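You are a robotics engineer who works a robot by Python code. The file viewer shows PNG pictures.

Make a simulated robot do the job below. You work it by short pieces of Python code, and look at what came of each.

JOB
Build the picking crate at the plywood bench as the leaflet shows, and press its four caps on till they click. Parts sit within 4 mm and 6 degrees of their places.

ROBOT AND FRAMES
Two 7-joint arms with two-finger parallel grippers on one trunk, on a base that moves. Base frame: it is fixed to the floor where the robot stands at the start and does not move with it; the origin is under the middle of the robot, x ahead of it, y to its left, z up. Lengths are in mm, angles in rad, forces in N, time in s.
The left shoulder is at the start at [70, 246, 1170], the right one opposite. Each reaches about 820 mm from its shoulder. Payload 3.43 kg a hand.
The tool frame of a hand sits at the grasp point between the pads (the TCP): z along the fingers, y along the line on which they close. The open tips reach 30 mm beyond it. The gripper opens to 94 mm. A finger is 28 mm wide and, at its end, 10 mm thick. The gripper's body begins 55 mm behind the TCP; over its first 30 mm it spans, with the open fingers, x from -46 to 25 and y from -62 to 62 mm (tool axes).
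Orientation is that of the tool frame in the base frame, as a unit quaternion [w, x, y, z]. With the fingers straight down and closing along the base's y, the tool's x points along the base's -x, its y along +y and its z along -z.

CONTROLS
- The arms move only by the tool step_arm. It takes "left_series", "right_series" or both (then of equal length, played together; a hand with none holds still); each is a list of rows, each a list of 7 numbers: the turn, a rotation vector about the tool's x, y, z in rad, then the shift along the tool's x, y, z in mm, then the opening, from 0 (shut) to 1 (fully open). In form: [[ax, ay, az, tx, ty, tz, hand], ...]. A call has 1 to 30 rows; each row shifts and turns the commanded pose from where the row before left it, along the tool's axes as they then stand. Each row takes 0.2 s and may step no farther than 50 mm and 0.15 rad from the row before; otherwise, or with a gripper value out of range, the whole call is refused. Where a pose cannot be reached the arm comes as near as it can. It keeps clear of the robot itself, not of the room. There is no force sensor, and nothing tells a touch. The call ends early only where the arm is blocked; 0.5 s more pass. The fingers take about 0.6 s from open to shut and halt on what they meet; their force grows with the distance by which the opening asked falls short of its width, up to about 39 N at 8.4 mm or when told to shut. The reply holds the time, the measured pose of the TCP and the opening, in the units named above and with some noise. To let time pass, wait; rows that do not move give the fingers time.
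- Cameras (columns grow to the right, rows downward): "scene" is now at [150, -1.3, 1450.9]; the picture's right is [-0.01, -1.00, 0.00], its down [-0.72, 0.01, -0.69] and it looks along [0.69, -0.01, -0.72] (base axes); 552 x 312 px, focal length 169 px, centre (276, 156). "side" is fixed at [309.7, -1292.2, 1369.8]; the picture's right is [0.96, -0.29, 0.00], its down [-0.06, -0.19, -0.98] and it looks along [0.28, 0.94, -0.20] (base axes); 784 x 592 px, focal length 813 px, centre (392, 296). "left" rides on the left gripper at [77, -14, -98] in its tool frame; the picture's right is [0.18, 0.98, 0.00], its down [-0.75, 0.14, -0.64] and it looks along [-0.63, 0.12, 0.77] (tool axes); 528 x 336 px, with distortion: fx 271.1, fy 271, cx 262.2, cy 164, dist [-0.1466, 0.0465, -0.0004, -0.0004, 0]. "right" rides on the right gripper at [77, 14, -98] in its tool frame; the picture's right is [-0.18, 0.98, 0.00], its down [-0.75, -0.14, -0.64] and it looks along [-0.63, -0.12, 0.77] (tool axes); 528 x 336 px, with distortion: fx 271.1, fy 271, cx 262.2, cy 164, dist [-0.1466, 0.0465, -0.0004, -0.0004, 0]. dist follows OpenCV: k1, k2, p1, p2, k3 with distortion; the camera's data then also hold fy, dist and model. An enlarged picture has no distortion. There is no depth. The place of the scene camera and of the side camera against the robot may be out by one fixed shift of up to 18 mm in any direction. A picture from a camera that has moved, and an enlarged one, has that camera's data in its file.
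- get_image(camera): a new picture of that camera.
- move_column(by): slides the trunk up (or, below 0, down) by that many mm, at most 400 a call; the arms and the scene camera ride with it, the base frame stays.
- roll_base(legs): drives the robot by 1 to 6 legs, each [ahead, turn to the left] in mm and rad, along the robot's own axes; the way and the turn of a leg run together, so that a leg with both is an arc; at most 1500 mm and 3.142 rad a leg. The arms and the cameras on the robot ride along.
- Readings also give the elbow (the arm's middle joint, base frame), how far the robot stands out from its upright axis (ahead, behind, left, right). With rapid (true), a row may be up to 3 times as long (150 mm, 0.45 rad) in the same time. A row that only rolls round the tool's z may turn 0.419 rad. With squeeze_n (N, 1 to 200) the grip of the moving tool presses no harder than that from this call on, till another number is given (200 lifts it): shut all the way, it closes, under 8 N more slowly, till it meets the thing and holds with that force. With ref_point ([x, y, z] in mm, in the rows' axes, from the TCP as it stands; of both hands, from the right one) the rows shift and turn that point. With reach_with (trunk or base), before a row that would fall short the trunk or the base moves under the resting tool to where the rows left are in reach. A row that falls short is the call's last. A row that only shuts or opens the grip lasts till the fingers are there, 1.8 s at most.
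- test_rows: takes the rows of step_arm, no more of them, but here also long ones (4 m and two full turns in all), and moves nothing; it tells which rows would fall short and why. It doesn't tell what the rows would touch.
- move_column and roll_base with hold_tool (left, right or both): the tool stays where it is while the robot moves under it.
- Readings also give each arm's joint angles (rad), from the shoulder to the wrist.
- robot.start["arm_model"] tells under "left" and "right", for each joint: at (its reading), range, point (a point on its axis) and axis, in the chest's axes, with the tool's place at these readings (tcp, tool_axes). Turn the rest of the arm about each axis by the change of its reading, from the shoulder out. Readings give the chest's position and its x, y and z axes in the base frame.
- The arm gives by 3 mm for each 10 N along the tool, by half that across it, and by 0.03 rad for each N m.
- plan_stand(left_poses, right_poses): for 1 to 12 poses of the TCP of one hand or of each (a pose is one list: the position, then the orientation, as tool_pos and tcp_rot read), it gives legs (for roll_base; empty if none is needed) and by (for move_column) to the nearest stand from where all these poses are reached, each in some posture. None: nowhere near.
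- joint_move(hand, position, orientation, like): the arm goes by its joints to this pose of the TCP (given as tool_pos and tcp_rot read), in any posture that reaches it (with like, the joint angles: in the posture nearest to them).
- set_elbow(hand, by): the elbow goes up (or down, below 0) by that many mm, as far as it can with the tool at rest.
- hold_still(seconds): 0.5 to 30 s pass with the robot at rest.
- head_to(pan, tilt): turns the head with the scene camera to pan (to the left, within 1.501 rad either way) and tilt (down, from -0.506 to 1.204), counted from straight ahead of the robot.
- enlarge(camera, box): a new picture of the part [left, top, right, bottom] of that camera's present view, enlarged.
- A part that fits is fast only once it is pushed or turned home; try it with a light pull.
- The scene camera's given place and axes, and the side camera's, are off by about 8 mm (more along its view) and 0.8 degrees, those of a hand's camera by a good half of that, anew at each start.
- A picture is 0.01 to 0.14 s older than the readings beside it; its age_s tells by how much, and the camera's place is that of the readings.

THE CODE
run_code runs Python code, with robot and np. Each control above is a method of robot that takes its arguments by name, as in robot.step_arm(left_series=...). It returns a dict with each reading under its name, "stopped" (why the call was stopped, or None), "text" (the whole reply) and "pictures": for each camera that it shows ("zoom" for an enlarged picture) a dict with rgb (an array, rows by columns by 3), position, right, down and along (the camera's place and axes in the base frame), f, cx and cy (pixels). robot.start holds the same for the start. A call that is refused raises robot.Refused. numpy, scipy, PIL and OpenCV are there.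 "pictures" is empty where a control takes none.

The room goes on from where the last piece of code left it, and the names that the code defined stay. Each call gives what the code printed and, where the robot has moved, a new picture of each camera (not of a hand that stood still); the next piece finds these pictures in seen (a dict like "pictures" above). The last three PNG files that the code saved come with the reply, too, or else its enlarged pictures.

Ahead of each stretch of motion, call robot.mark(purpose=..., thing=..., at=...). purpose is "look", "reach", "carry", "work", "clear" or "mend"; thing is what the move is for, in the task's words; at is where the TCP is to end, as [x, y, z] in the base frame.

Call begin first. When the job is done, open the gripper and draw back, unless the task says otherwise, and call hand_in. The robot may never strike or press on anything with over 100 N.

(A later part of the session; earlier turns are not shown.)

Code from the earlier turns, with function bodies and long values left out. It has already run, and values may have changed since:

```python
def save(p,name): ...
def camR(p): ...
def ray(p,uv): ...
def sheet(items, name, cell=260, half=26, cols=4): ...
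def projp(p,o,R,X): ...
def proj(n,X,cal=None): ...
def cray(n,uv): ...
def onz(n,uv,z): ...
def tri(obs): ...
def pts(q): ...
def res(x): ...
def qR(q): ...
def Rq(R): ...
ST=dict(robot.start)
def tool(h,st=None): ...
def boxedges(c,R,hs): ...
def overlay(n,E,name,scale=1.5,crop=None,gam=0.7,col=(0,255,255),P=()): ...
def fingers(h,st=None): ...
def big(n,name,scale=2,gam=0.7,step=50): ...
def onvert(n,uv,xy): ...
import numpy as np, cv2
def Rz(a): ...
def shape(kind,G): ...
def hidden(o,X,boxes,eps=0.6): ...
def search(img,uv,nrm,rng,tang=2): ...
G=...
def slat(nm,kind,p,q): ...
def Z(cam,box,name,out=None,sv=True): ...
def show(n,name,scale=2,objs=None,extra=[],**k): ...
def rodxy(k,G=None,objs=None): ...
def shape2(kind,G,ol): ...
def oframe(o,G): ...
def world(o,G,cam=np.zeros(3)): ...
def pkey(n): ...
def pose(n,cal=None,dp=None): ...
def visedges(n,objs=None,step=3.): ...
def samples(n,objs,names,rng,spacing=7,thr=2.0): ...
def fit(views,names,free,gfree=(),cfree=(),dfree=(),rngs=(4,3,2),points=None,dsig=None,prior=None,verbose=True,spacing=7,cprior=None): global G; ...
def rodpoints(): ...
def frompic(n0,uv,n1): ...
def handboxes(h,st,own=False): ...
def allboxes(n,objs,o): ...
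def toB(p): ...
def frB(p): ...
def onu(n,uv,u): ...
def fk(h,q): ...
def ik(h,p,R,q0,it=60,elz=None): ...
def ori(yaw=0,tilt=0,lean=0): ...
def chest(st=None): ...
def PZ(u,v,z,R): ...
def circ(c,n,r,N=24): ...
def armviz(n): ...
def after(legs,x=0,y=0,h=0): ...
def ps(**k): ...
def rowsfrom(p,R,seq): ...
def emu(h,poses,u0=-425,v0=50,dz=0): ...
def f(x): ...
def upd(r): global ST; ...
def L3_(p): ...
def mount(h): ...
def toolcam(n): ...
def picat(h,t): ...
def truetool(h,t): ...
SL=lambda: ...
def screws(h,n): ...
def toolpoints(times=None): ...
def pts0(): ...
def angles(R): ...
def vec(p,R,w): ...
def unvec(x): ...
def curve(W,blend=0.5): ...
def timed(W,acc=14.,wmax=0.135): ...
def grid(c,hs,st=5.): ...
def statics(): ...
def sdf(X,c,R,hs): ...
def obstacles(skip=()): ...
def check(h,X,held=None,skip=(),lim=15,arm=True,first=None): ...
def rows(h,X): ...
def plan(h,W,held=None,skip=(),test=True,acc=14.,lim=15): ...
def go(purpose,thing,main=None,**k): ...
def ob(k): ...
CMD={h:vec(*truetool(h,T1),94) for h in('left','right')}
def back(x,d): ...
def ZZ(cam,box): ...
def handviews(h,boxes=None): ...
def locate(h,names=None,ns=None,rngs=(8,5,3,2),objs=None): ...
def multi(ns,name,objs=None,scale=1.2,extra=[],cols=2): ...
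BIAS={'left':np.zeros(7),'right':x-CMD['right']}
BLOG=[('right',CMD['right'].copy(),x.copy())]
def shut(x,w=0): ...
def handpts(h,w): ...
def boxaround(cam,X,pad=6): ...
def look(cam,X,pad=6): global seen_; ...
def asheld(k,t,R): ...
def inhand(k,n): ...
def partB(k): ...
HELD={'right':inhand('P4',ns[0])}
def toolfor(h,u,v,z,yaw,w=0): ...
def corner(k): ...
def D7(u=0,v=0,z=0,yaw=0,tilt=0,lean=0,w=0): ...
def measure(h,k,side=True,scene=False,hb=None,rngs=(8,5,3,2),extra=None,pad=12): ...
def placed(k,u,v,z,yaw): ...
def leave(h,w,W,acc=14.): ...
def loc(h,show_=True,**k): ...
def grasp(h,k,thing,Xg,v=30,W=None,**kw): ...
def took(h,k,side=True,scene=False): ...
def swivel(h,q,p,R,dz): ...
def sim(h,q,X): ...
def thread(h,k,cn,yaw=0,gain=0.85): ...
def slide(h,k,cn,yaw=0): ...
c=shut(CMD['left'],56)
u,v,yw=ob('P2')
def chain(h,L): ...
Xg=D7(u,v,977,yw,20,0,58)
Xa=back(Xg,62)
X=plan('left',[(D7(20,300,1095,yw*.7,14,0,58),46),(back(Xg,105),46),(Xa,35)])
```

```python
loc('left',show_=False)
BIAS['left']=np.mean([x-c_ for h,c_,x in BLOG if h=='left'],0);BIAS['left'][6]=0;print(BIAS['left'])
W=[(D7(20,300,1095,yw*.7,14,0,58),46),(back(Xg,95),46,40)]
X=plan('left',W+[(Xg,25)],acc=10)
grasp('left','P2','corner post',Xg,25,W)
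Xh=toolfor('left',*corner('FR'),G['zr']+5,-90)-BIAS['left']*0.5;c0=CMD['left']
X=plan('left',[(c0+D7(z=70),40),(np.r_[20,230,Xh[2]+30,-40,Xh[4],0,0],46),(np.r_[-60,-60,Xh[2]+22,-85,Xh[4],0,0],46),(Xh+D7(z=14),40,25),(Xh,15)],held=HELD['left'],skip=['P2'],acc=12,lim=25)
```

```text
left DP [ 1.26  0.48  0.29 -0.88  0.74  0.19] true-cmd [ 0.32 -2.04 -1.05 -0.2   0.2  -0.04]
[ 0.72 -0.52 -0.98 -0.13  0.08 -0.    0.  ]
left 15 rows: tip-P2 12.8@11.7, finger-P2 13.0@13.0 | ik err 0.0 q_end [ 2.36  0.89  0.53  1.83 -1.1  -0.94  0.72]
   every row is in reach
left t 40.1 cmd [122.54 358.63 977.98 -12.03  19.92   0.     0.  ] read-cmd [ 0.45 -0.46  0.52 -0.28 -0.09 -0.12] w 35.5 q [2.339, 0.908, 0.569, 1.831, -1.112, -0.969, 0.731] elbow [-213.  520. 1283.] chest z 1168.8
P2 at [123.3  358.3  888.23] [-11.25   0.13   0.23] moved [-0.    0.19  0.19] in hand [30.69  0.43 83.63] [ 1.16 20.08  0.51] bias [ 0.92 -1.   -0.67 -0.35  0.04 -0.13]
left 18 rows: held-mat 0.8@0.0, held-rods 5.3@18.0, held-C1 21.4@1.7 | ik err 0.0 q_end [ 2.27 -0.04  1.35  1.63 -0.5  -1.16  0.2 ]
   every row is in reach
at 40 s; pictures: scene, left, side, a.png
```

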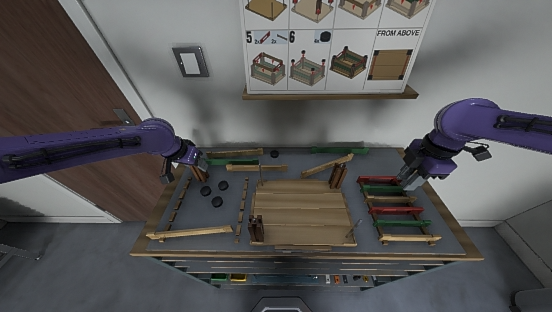

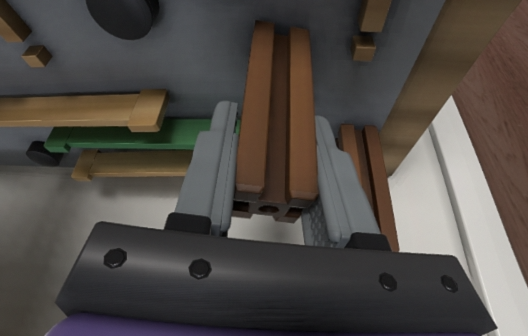

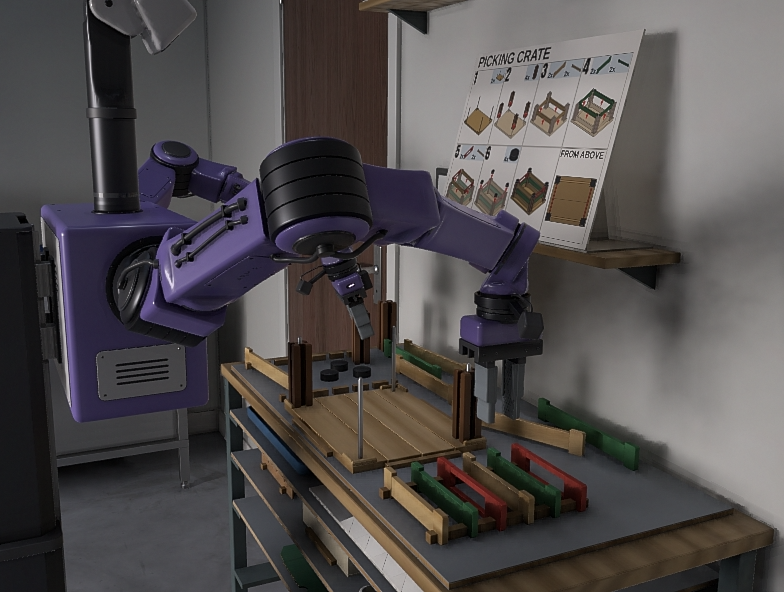

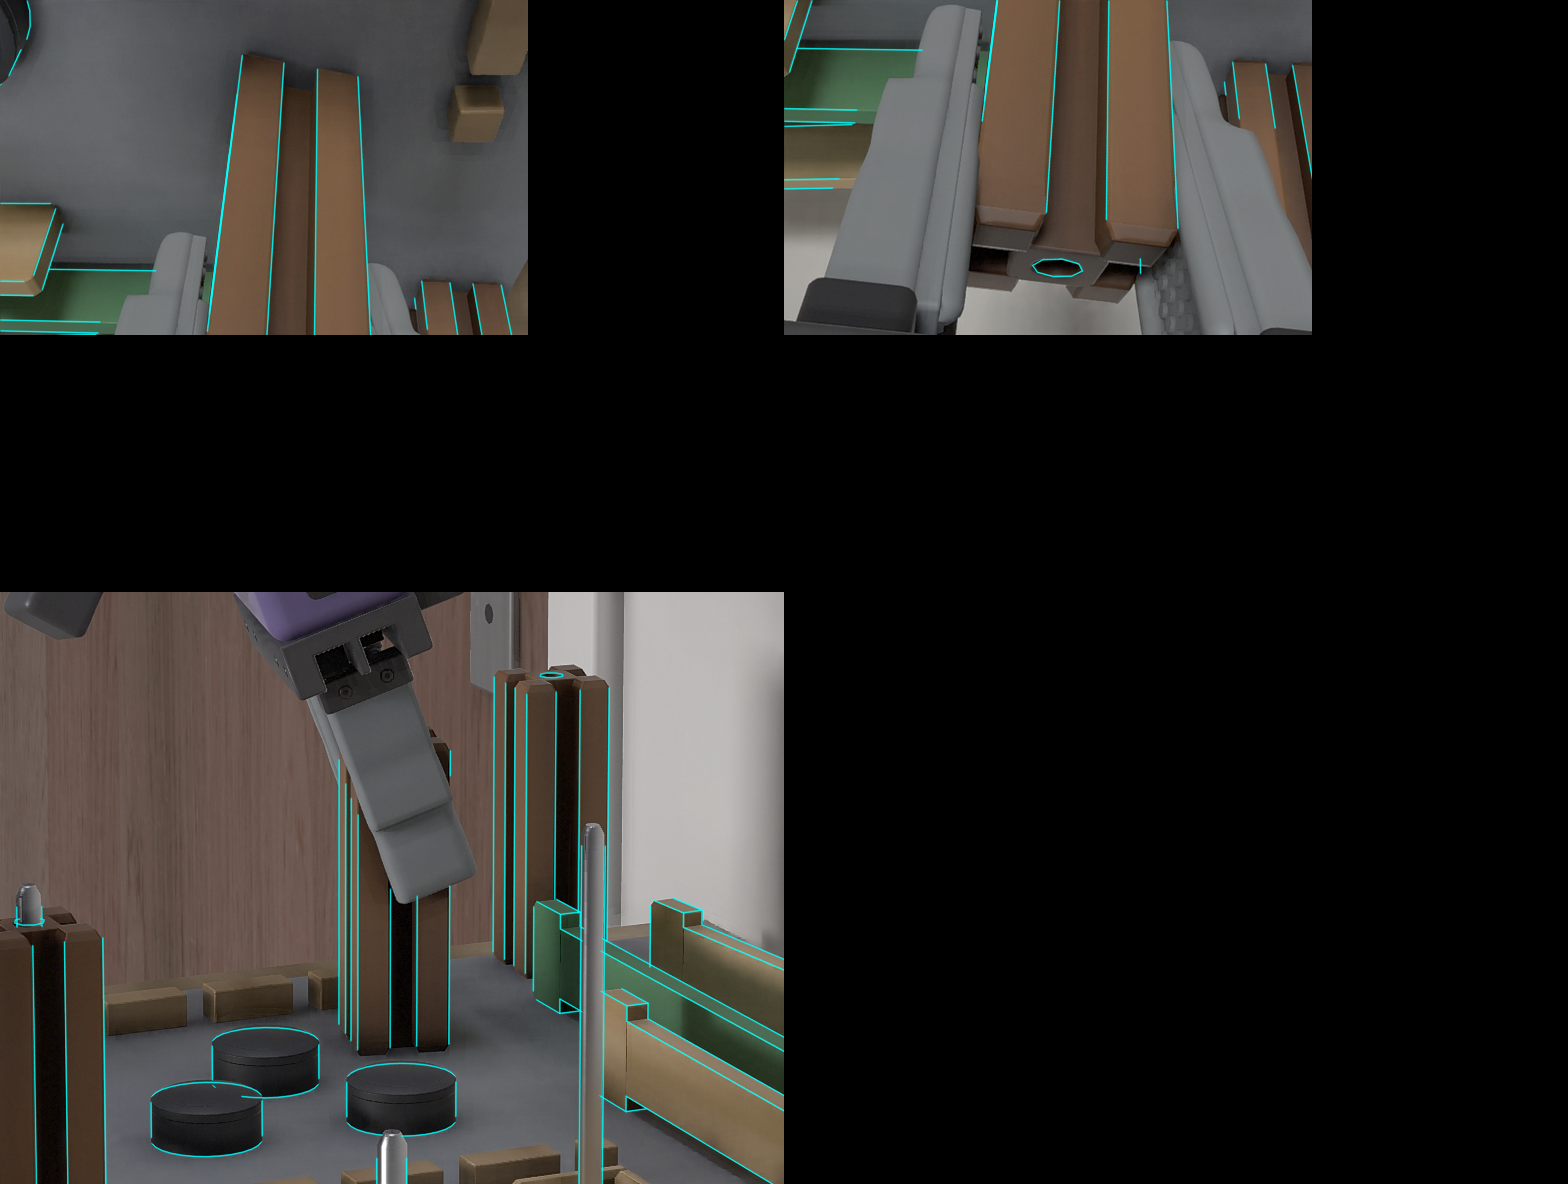

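```python
r=go('carry','corner post',left=X)
vs=measure('left','P2',scene=True,extra=np.array([frB([-88,-128,990])]));multi([vs[1],vs[5],vs[4]],'a.png',scale=1)
```

```text
left t 44.1 cmd [ -88.78 -127.67 1113.95  -90.87   20.07    0.18    0.  ] read-cmd [ 0.29 -1.56  1.25 -0.07 -0.07 -0.28] w 35.5 q [2.272, -0.042, 1.353, 1.632, -0.508, -1.162, 0.204] elbow [-137.  266. 1351.] chest z 1170.9
in-hand change [-0.38 -0.12  0.22] [ 0.04 -0.17 -0.9 ]
P2 at [ -88.67 -129.02 1026.05] [-90.67  -0.04   0.14] bias [-0.19 -1.21  1.27  0.02 -0.1  -0.17] DP [ 0.87 -0.71 -1.3   1.35  0.78 -0.66]
at 44 s; pictures: scene, left, side, a.png
```

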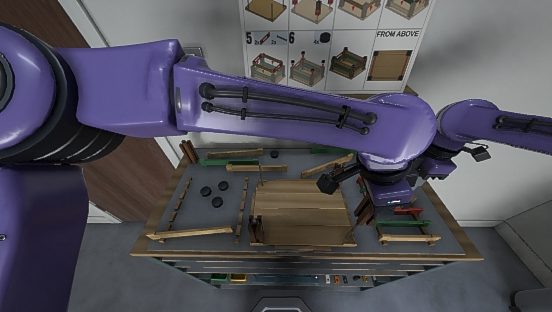

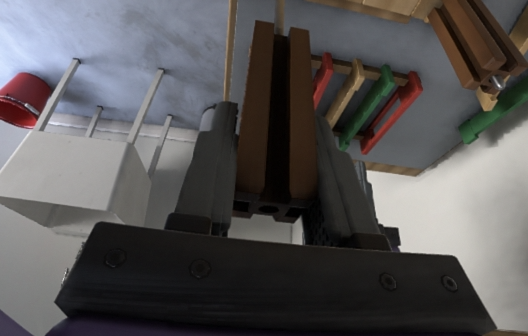

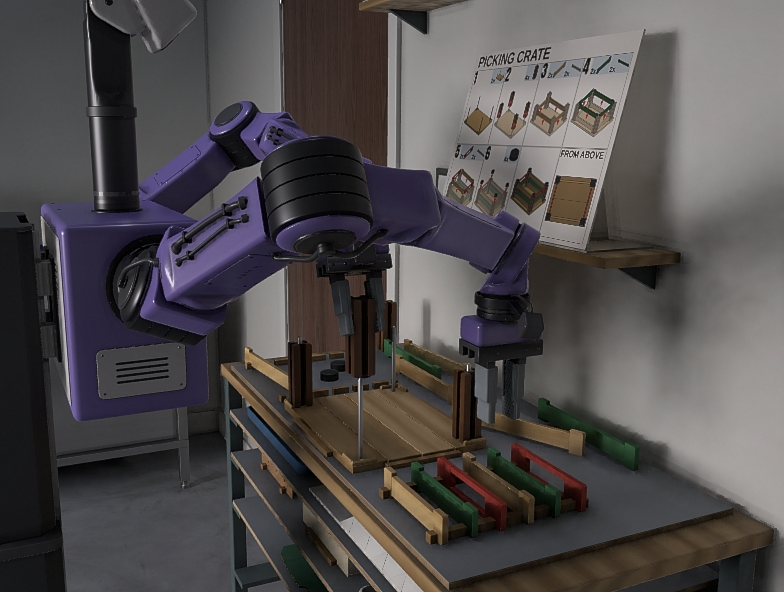

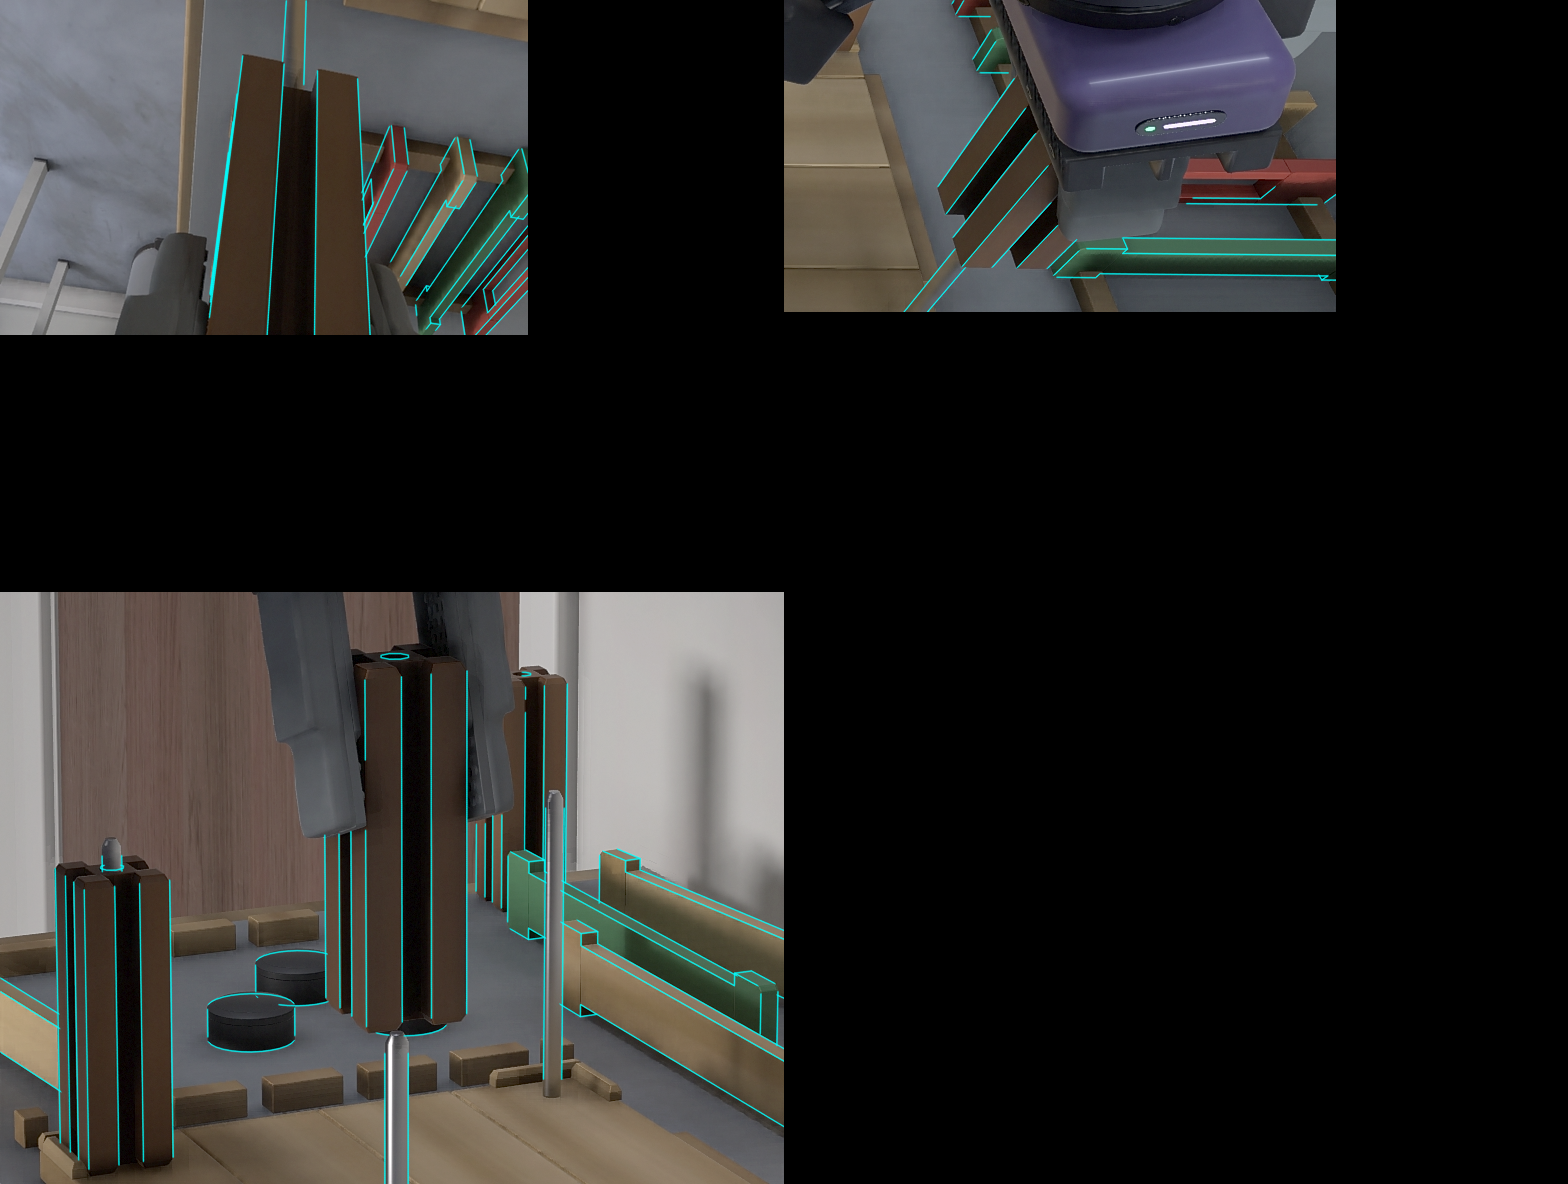

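```python
if thread('left','P2','FR',-90): slide('left','P2','FR',-90)
```

```text
left t 46.1 cmd [ -88.06 -126.92 1097.43  -90.26   20.03    0.31    0.  ] read-cmd [ 1.05  0.21  0.17 -0.    0.18  0.14] w 35.5 q [2.255, -0.04, 1.325, 1.656, -0.538, -1.11, 0.197] elbow [-134.  265. 1350.] chest z 1170.9
in-hand change [ 0.11 -0.01  0.05] [-0.02  0.14 -0.01]
P2 at [ -87.7  -127.48 1008.68] [-90.2   -0.21  -0.37] bias [ 0.85 -0.03  0.5   0.07  0.25  0.23] DP [ 1.22 -0.85 -1.3   1.45  0.87 -0.88]
every row is in reach
left t 48.2 cmd [ -88.99 -127.84  988.38  -90.2    19.82   -0.09    0.  ] read-cmd [ 1.81 -0.06  0.72 -0.13  0.26  0.19] w 35.5 q [2.149, -0.136, 1.155, 1.714, -0.761, -0.841, 0.19] elbow [-115.  238. 1315.] chest z 1168.4
in-hand change [ 0.19 -0.11  0.06] [-0.06 -0.03  0.03]
P2 at [ -87.93 -127.43  900.68] [-90.01   0.05   0.08] bias [ 0.87  0.34  1.66 -0.02  0.17  0.08] DP [ 1.41 -0.37 -0.55  0.33  1.58 -0.19]
at 48 s; pictures: scene, left, side, a.png, b.png
```

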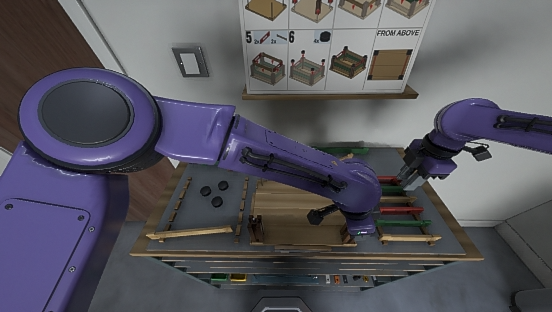

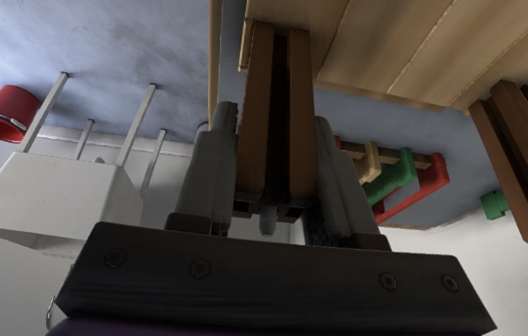

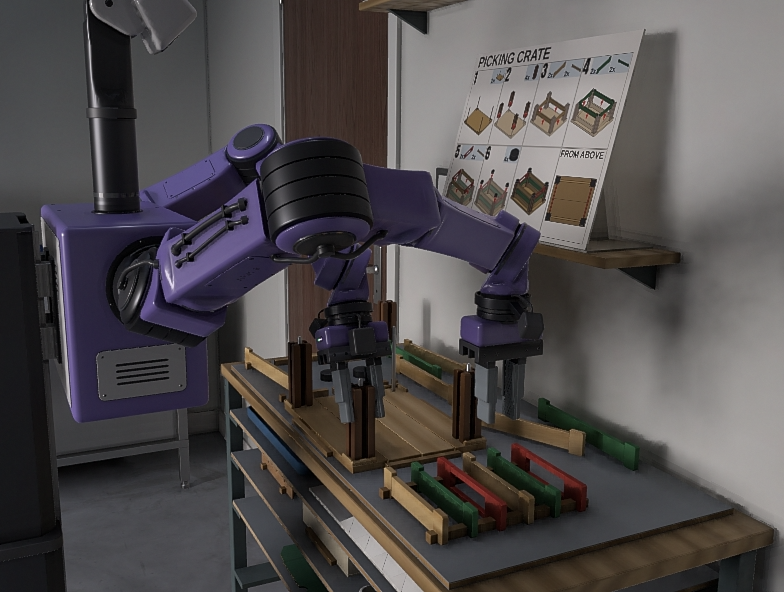

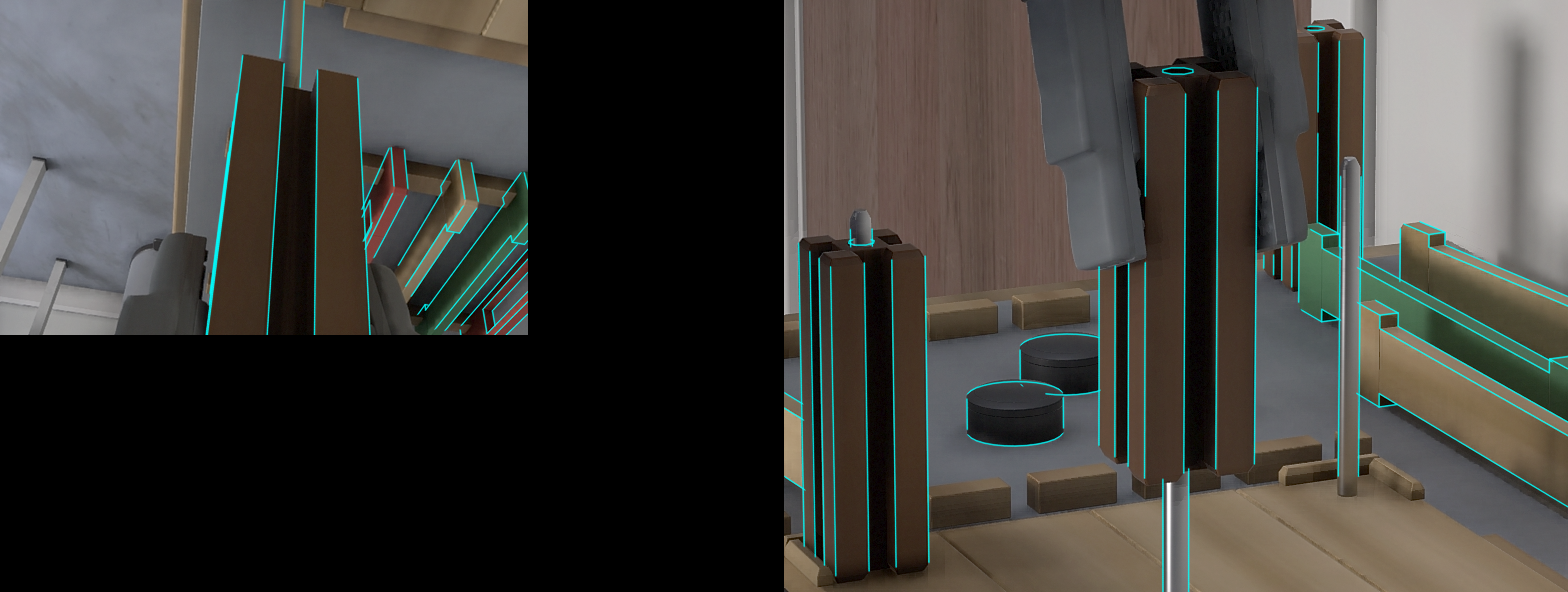

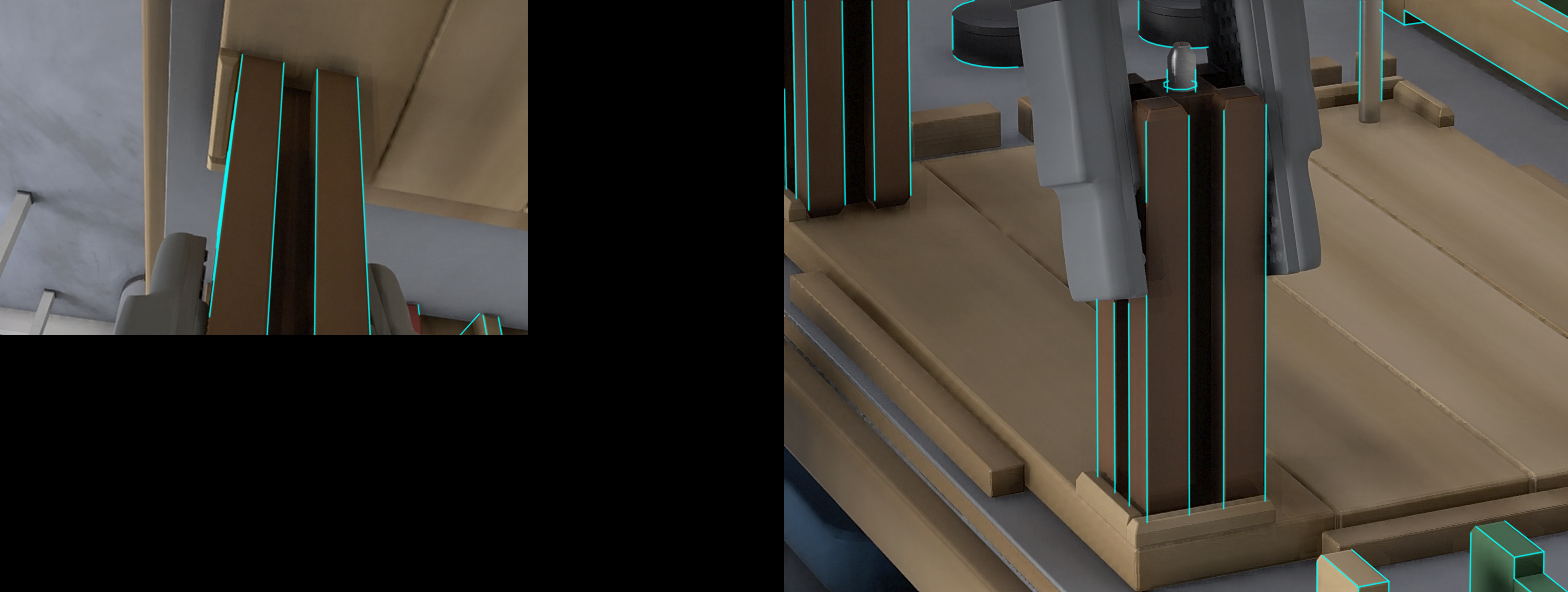

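```python
placed('P2',*corner('FR'),G['zb'],0)
c=shut(CMD['left'],56)
X=leave('left',56,[(back(c,85),40)])
r=go('clear','corner post',left=X)
def meanbias(h):
    b=np.mean([x-c_ for hh,c_,x in BLOG if hh==h],0);b[6]=0;return b
BIAS['left']=meanbias('left');print(BIAS['left'])
u,v,yw=ob('P3');Xg=D7(u,v,977,yw,15,0,58)
W=[(D7(90,330,1110,-25,16,0,58),46),(back(Xg,95),46,40)]
X=plan('left',W+[(Xg,25)],acc=10,lim=25)
```

```text
left 6 rows: finger-P2 11.0@0.7, tip-P2 11.0@1.7 | ik err 0.1 q_end [ 2.26  0.02  1.26  1.79 -0.61 -1.01  0.19]
   every row is in reach
left t 50.1 cmd [ -89.02  -99.02 1068.35  -90.2    19.82   -0.09   56.  ] read-cmd [-0.1   3.44 -0.95 -0.16  0.27  0.02] w 56.7 q [2.248, 0.038, 1.271, 1.794, -0.627, -1.019, 0.197] elbow [-132.  289. 1341.] chest z 1169.8
[ 0.68 -0.5  -0.31 -0.11  0.09 -0.    0.  ]
left 22 rows: tip-P3 12.8@18.7, finger-P3 13.0@21.3, tip-G1 21.9@22.0 | ik err 0.1 q_end [ 2.11  0.67  0.58  1.23 -0.67 -1.08  0.46]
   every row is in reach
at 50 s; pictures: scene, left, side
```

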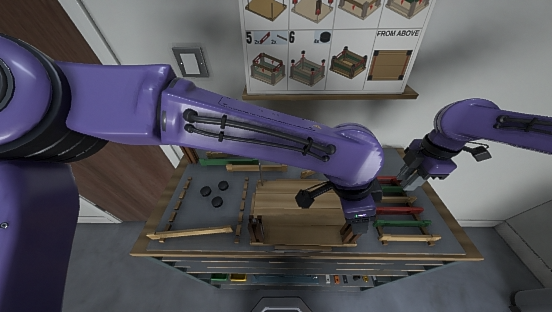

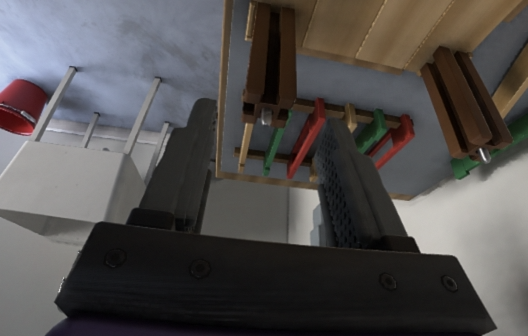

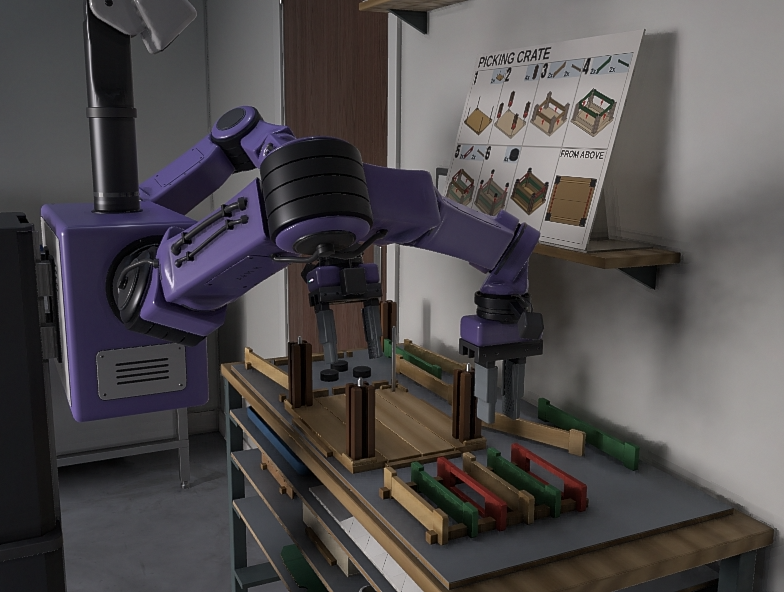

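```python
grasp('left','P3','corner post',Xg,25,W)
Xh=toolfor('left',*corner('BL'),G['zr']+5,0)-meanbias('left');c0=CMD['left']
X=plan('left',[(c0+D7(z=75),40),(np.r_[115,270,Xh[2]+28,-2,Xh[4],0,0],46),(Xh+D7(z=14),40,25),(Xh,10)],held=HELD['left'],skip=['P3'],acc=11,lim=30)
```

```text
left t 55.4 cmd [214.94 427.82 977.31  -3.1   14.91   0.     0.  ] read-cmd [ 0.37  1.01 -1.41  0.08  0.05  0.  ] w 35.6 q [2.105, 0.663, 0.583, 1.22, -0.665, -1.087, 0.454] elbow [-149.  467. 1270.] chest z 1169.5
P3 at [215.67 427.44 887.73] [-2.87 -0.02 -0.74] moved [ 0.04  0.13 -0.31] in hand [23.67 -1.18 84.88] [ 0.29 14.88 -0.59] bias [ 1.84  0.85 -1.47 -0.04 -0.02  0.07]
left 14 rows: held-mat 1.0@0.0, held-rods 5.4@14.0, held-G1 15.6@2.7, tip-G1 24.7@0.0 | ik err 0.0 q_end [ 2.59  0.2   0.73  1.71 -0.45 -1.18  1.22]
   every row is in reach
at 55 s; pictures: scene, left, side, a.png
```

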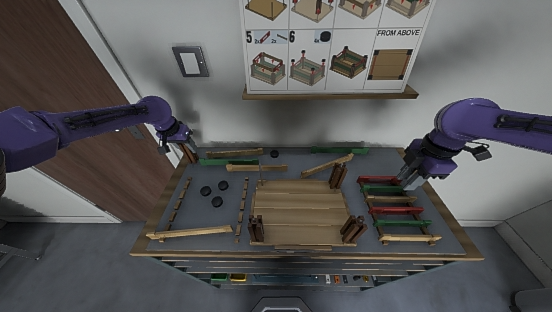

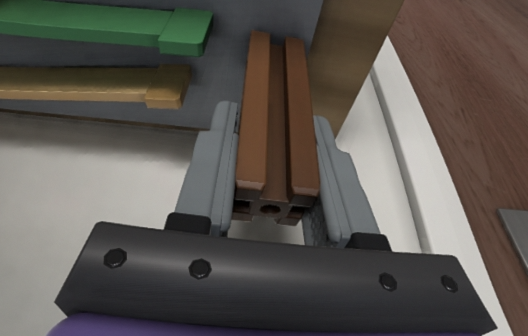

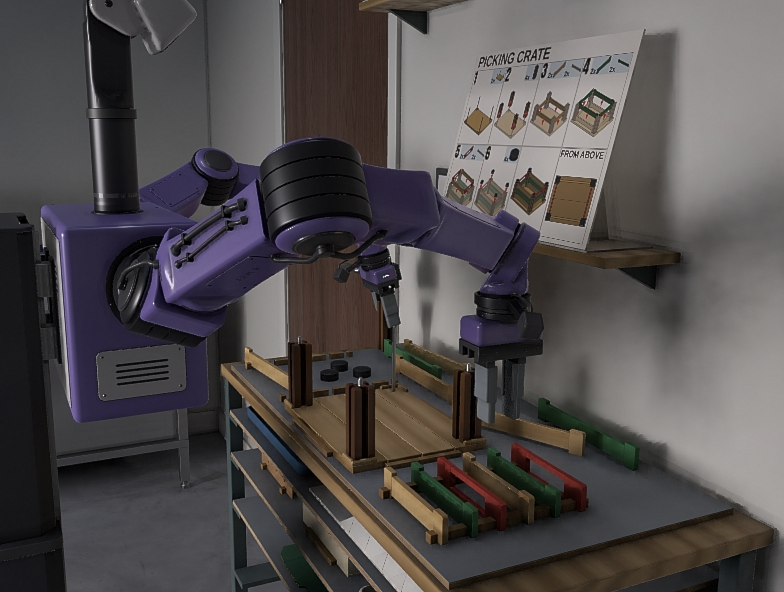

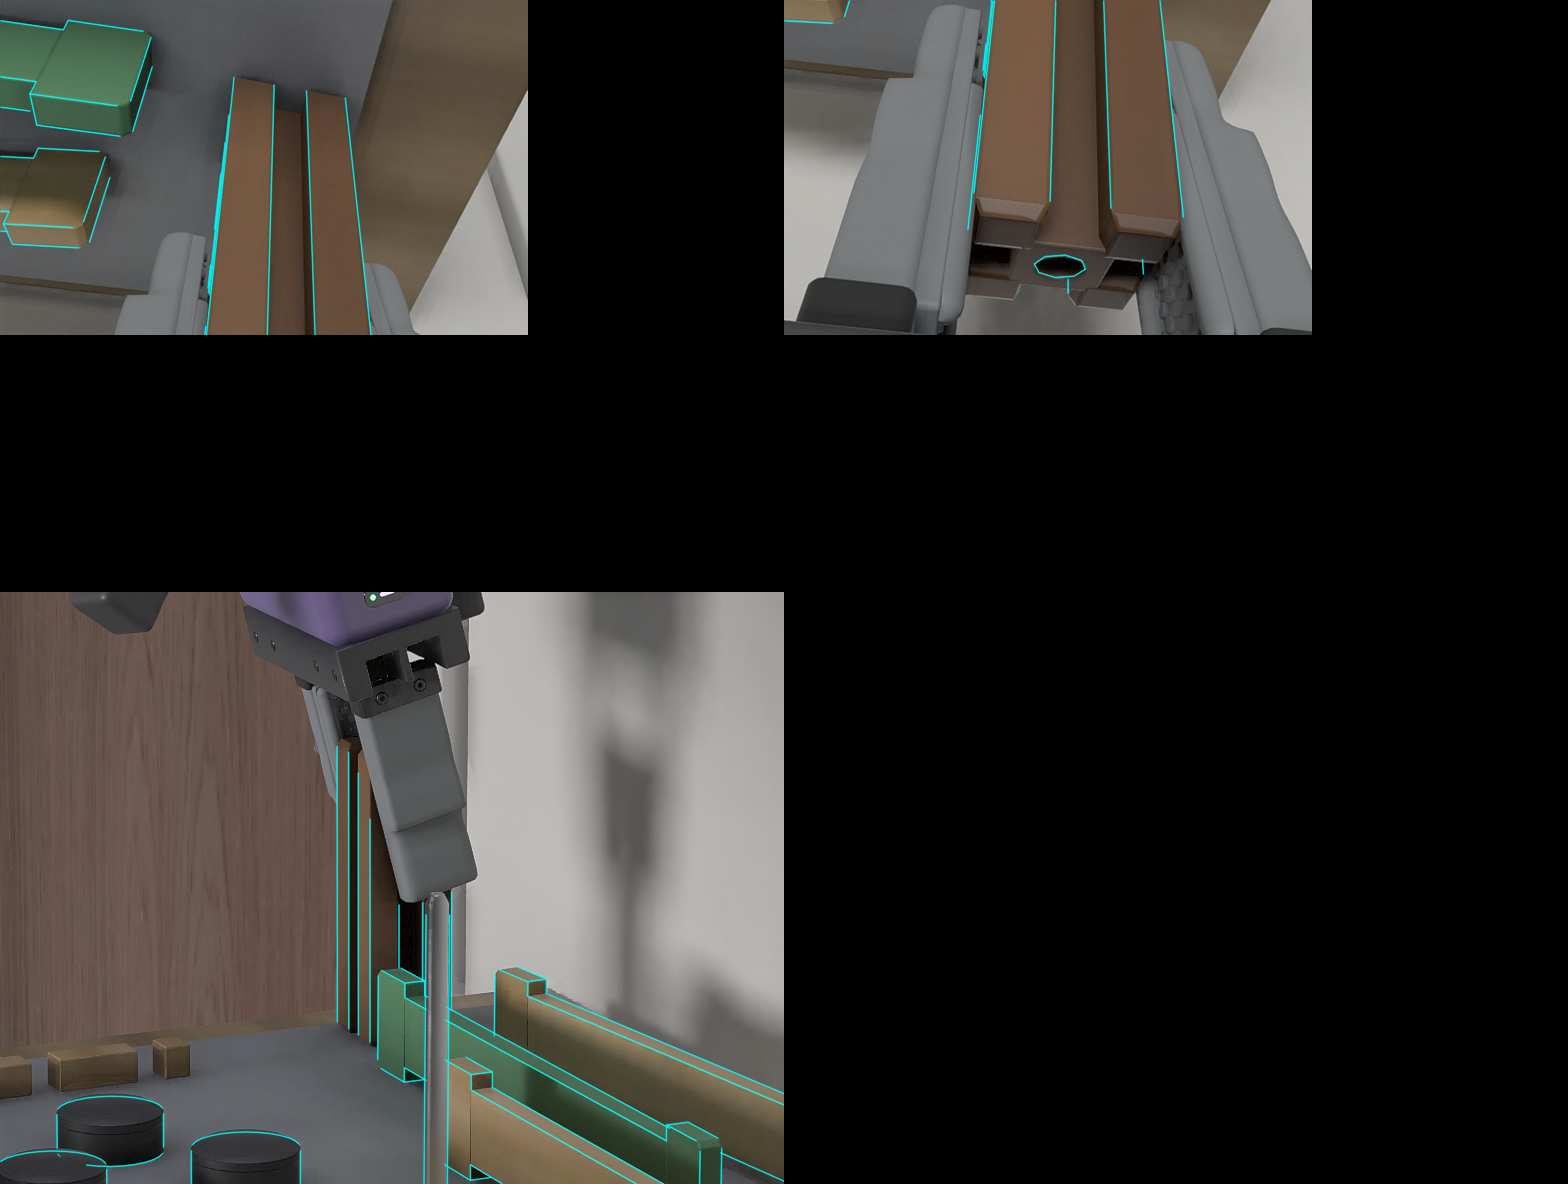

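```python
r=go('carry','corner post',left=X)
vs=measure('left','P3',scene=True,extra=np.array([frB([88,128,990])]));multi([vs[1],vs[5],vs[4]],'a.png',scale=1)
```

```text
left t 59.0 cmd [  88.35  128.6  1113.07   -0.35   14.8    -0.7     0.  ] read-cmd [-0.93  1.21 -1.07 -0.31  0.11  0.08] w 35.6 q [2.592, 0.209, 0.723, 1.712, -0.449, -1.178, 1.213] elbow [-194.  346. 1405.] chest z 1168.9
in-hand change [-0.13 -0.05 -0.15] [-0.04  0.1  -0.49]
P3 at [  87.02  128.77 1024.88] [-0.73  0.02 -0.07] bias [-0.45  0.4  -0.24 -0.33  0.16  0.04] DP [ 0.02 -0.06  1.54 -0.    0.78 -0.28]
at 59 s; pictures: scene, left, side, a.png
```

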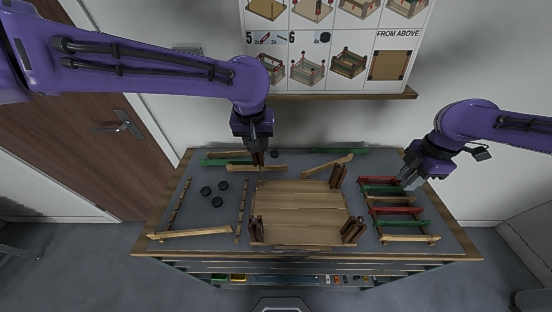

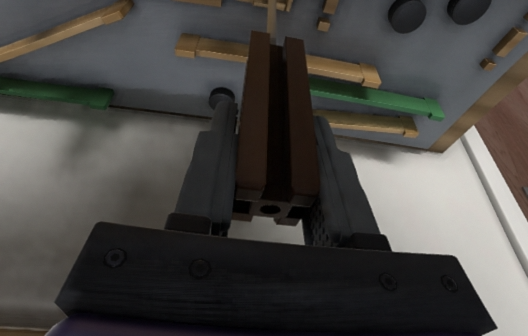

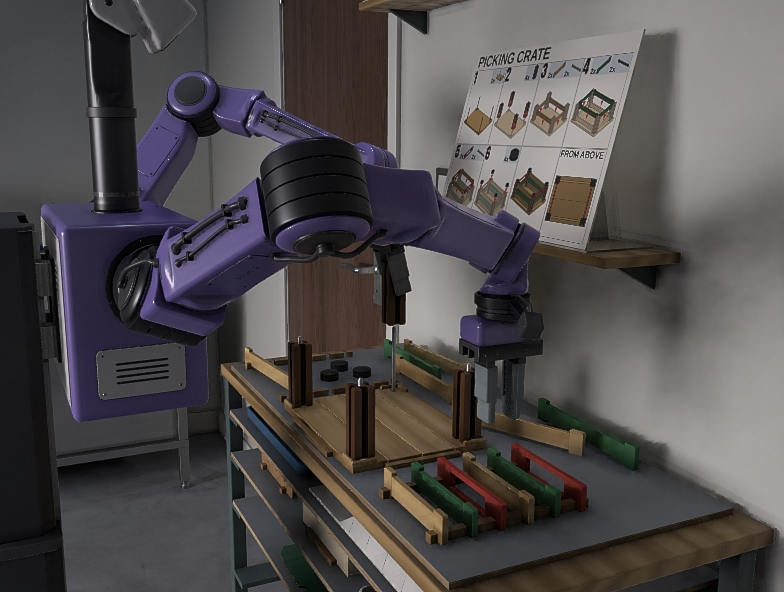

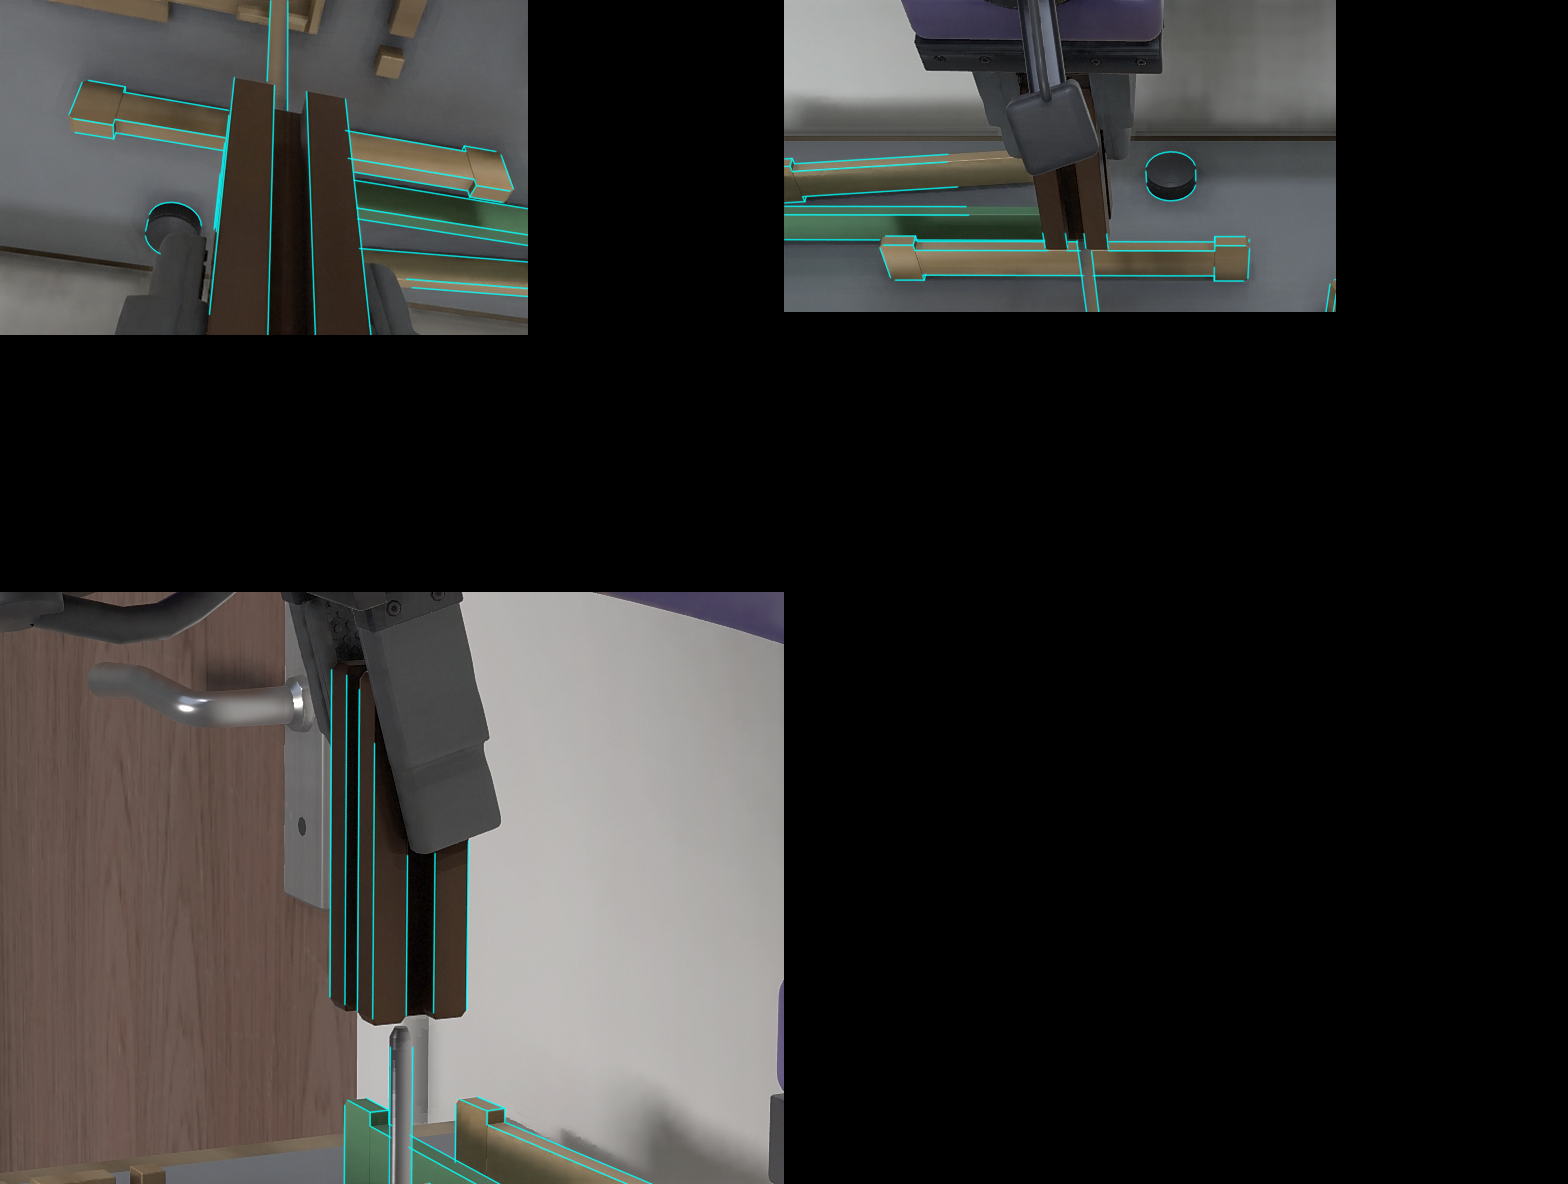

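```python
if thread('left','P3','BL',0,0.7): slide('left','P3','BL',0)
```

```text
left t 60.3 cmd [  89.05  128.05 1097.72    0.14   14.81   -0.75    0.  ] read-cmd [ 0.63  1.33 -0.22 -0.   -0.01  0.11] w 35.6 q [2.576, 0.19, 0.703, 1.724, -0.471, -1.134, 1.225] elbow [-189.  338. 1401.] chest z 1168.9
in-hand change [-0.    0.04 -0.04] [ 0.03 -0.03  0.03]
P3 at [  88.43  128.57 1009.38] [ 0.15  0.09 -0.01] bias [ 0.42  0.69 -0.43  0.01  0.04  0.06] DP [ 0.17 -0.07  0.94 -0.11  0.82 -0.4 ]
every row is in reach
left t 62.4 cmd [ 88.52 127.54 987.97  -0.01  14.9   -0.76   0.  ] read-cmd [ 1.48  0.58  0.43  0.17 -0.12  0.24] w 35.6 q [2.417, 0.099, 0.609, 1.784, -0.698, -0.843, 1.279] elbow [-151.  315. 1371.] chest z 1169.5
in-hand change [-0.04  0.29  0.16] [ 0.19 -0.05  0.14]
P3 at [ 88.32 127.36 900.14] [0.31 0.04 0.13] bias [ 0.75 -0.22  0.23  0.19 -0.04  0.12] DP [ 0.61  0.2   1.45 -0.15  0.15 -0.24]
at 62 s; pictures: scene, left, side, a.png, b.png
```

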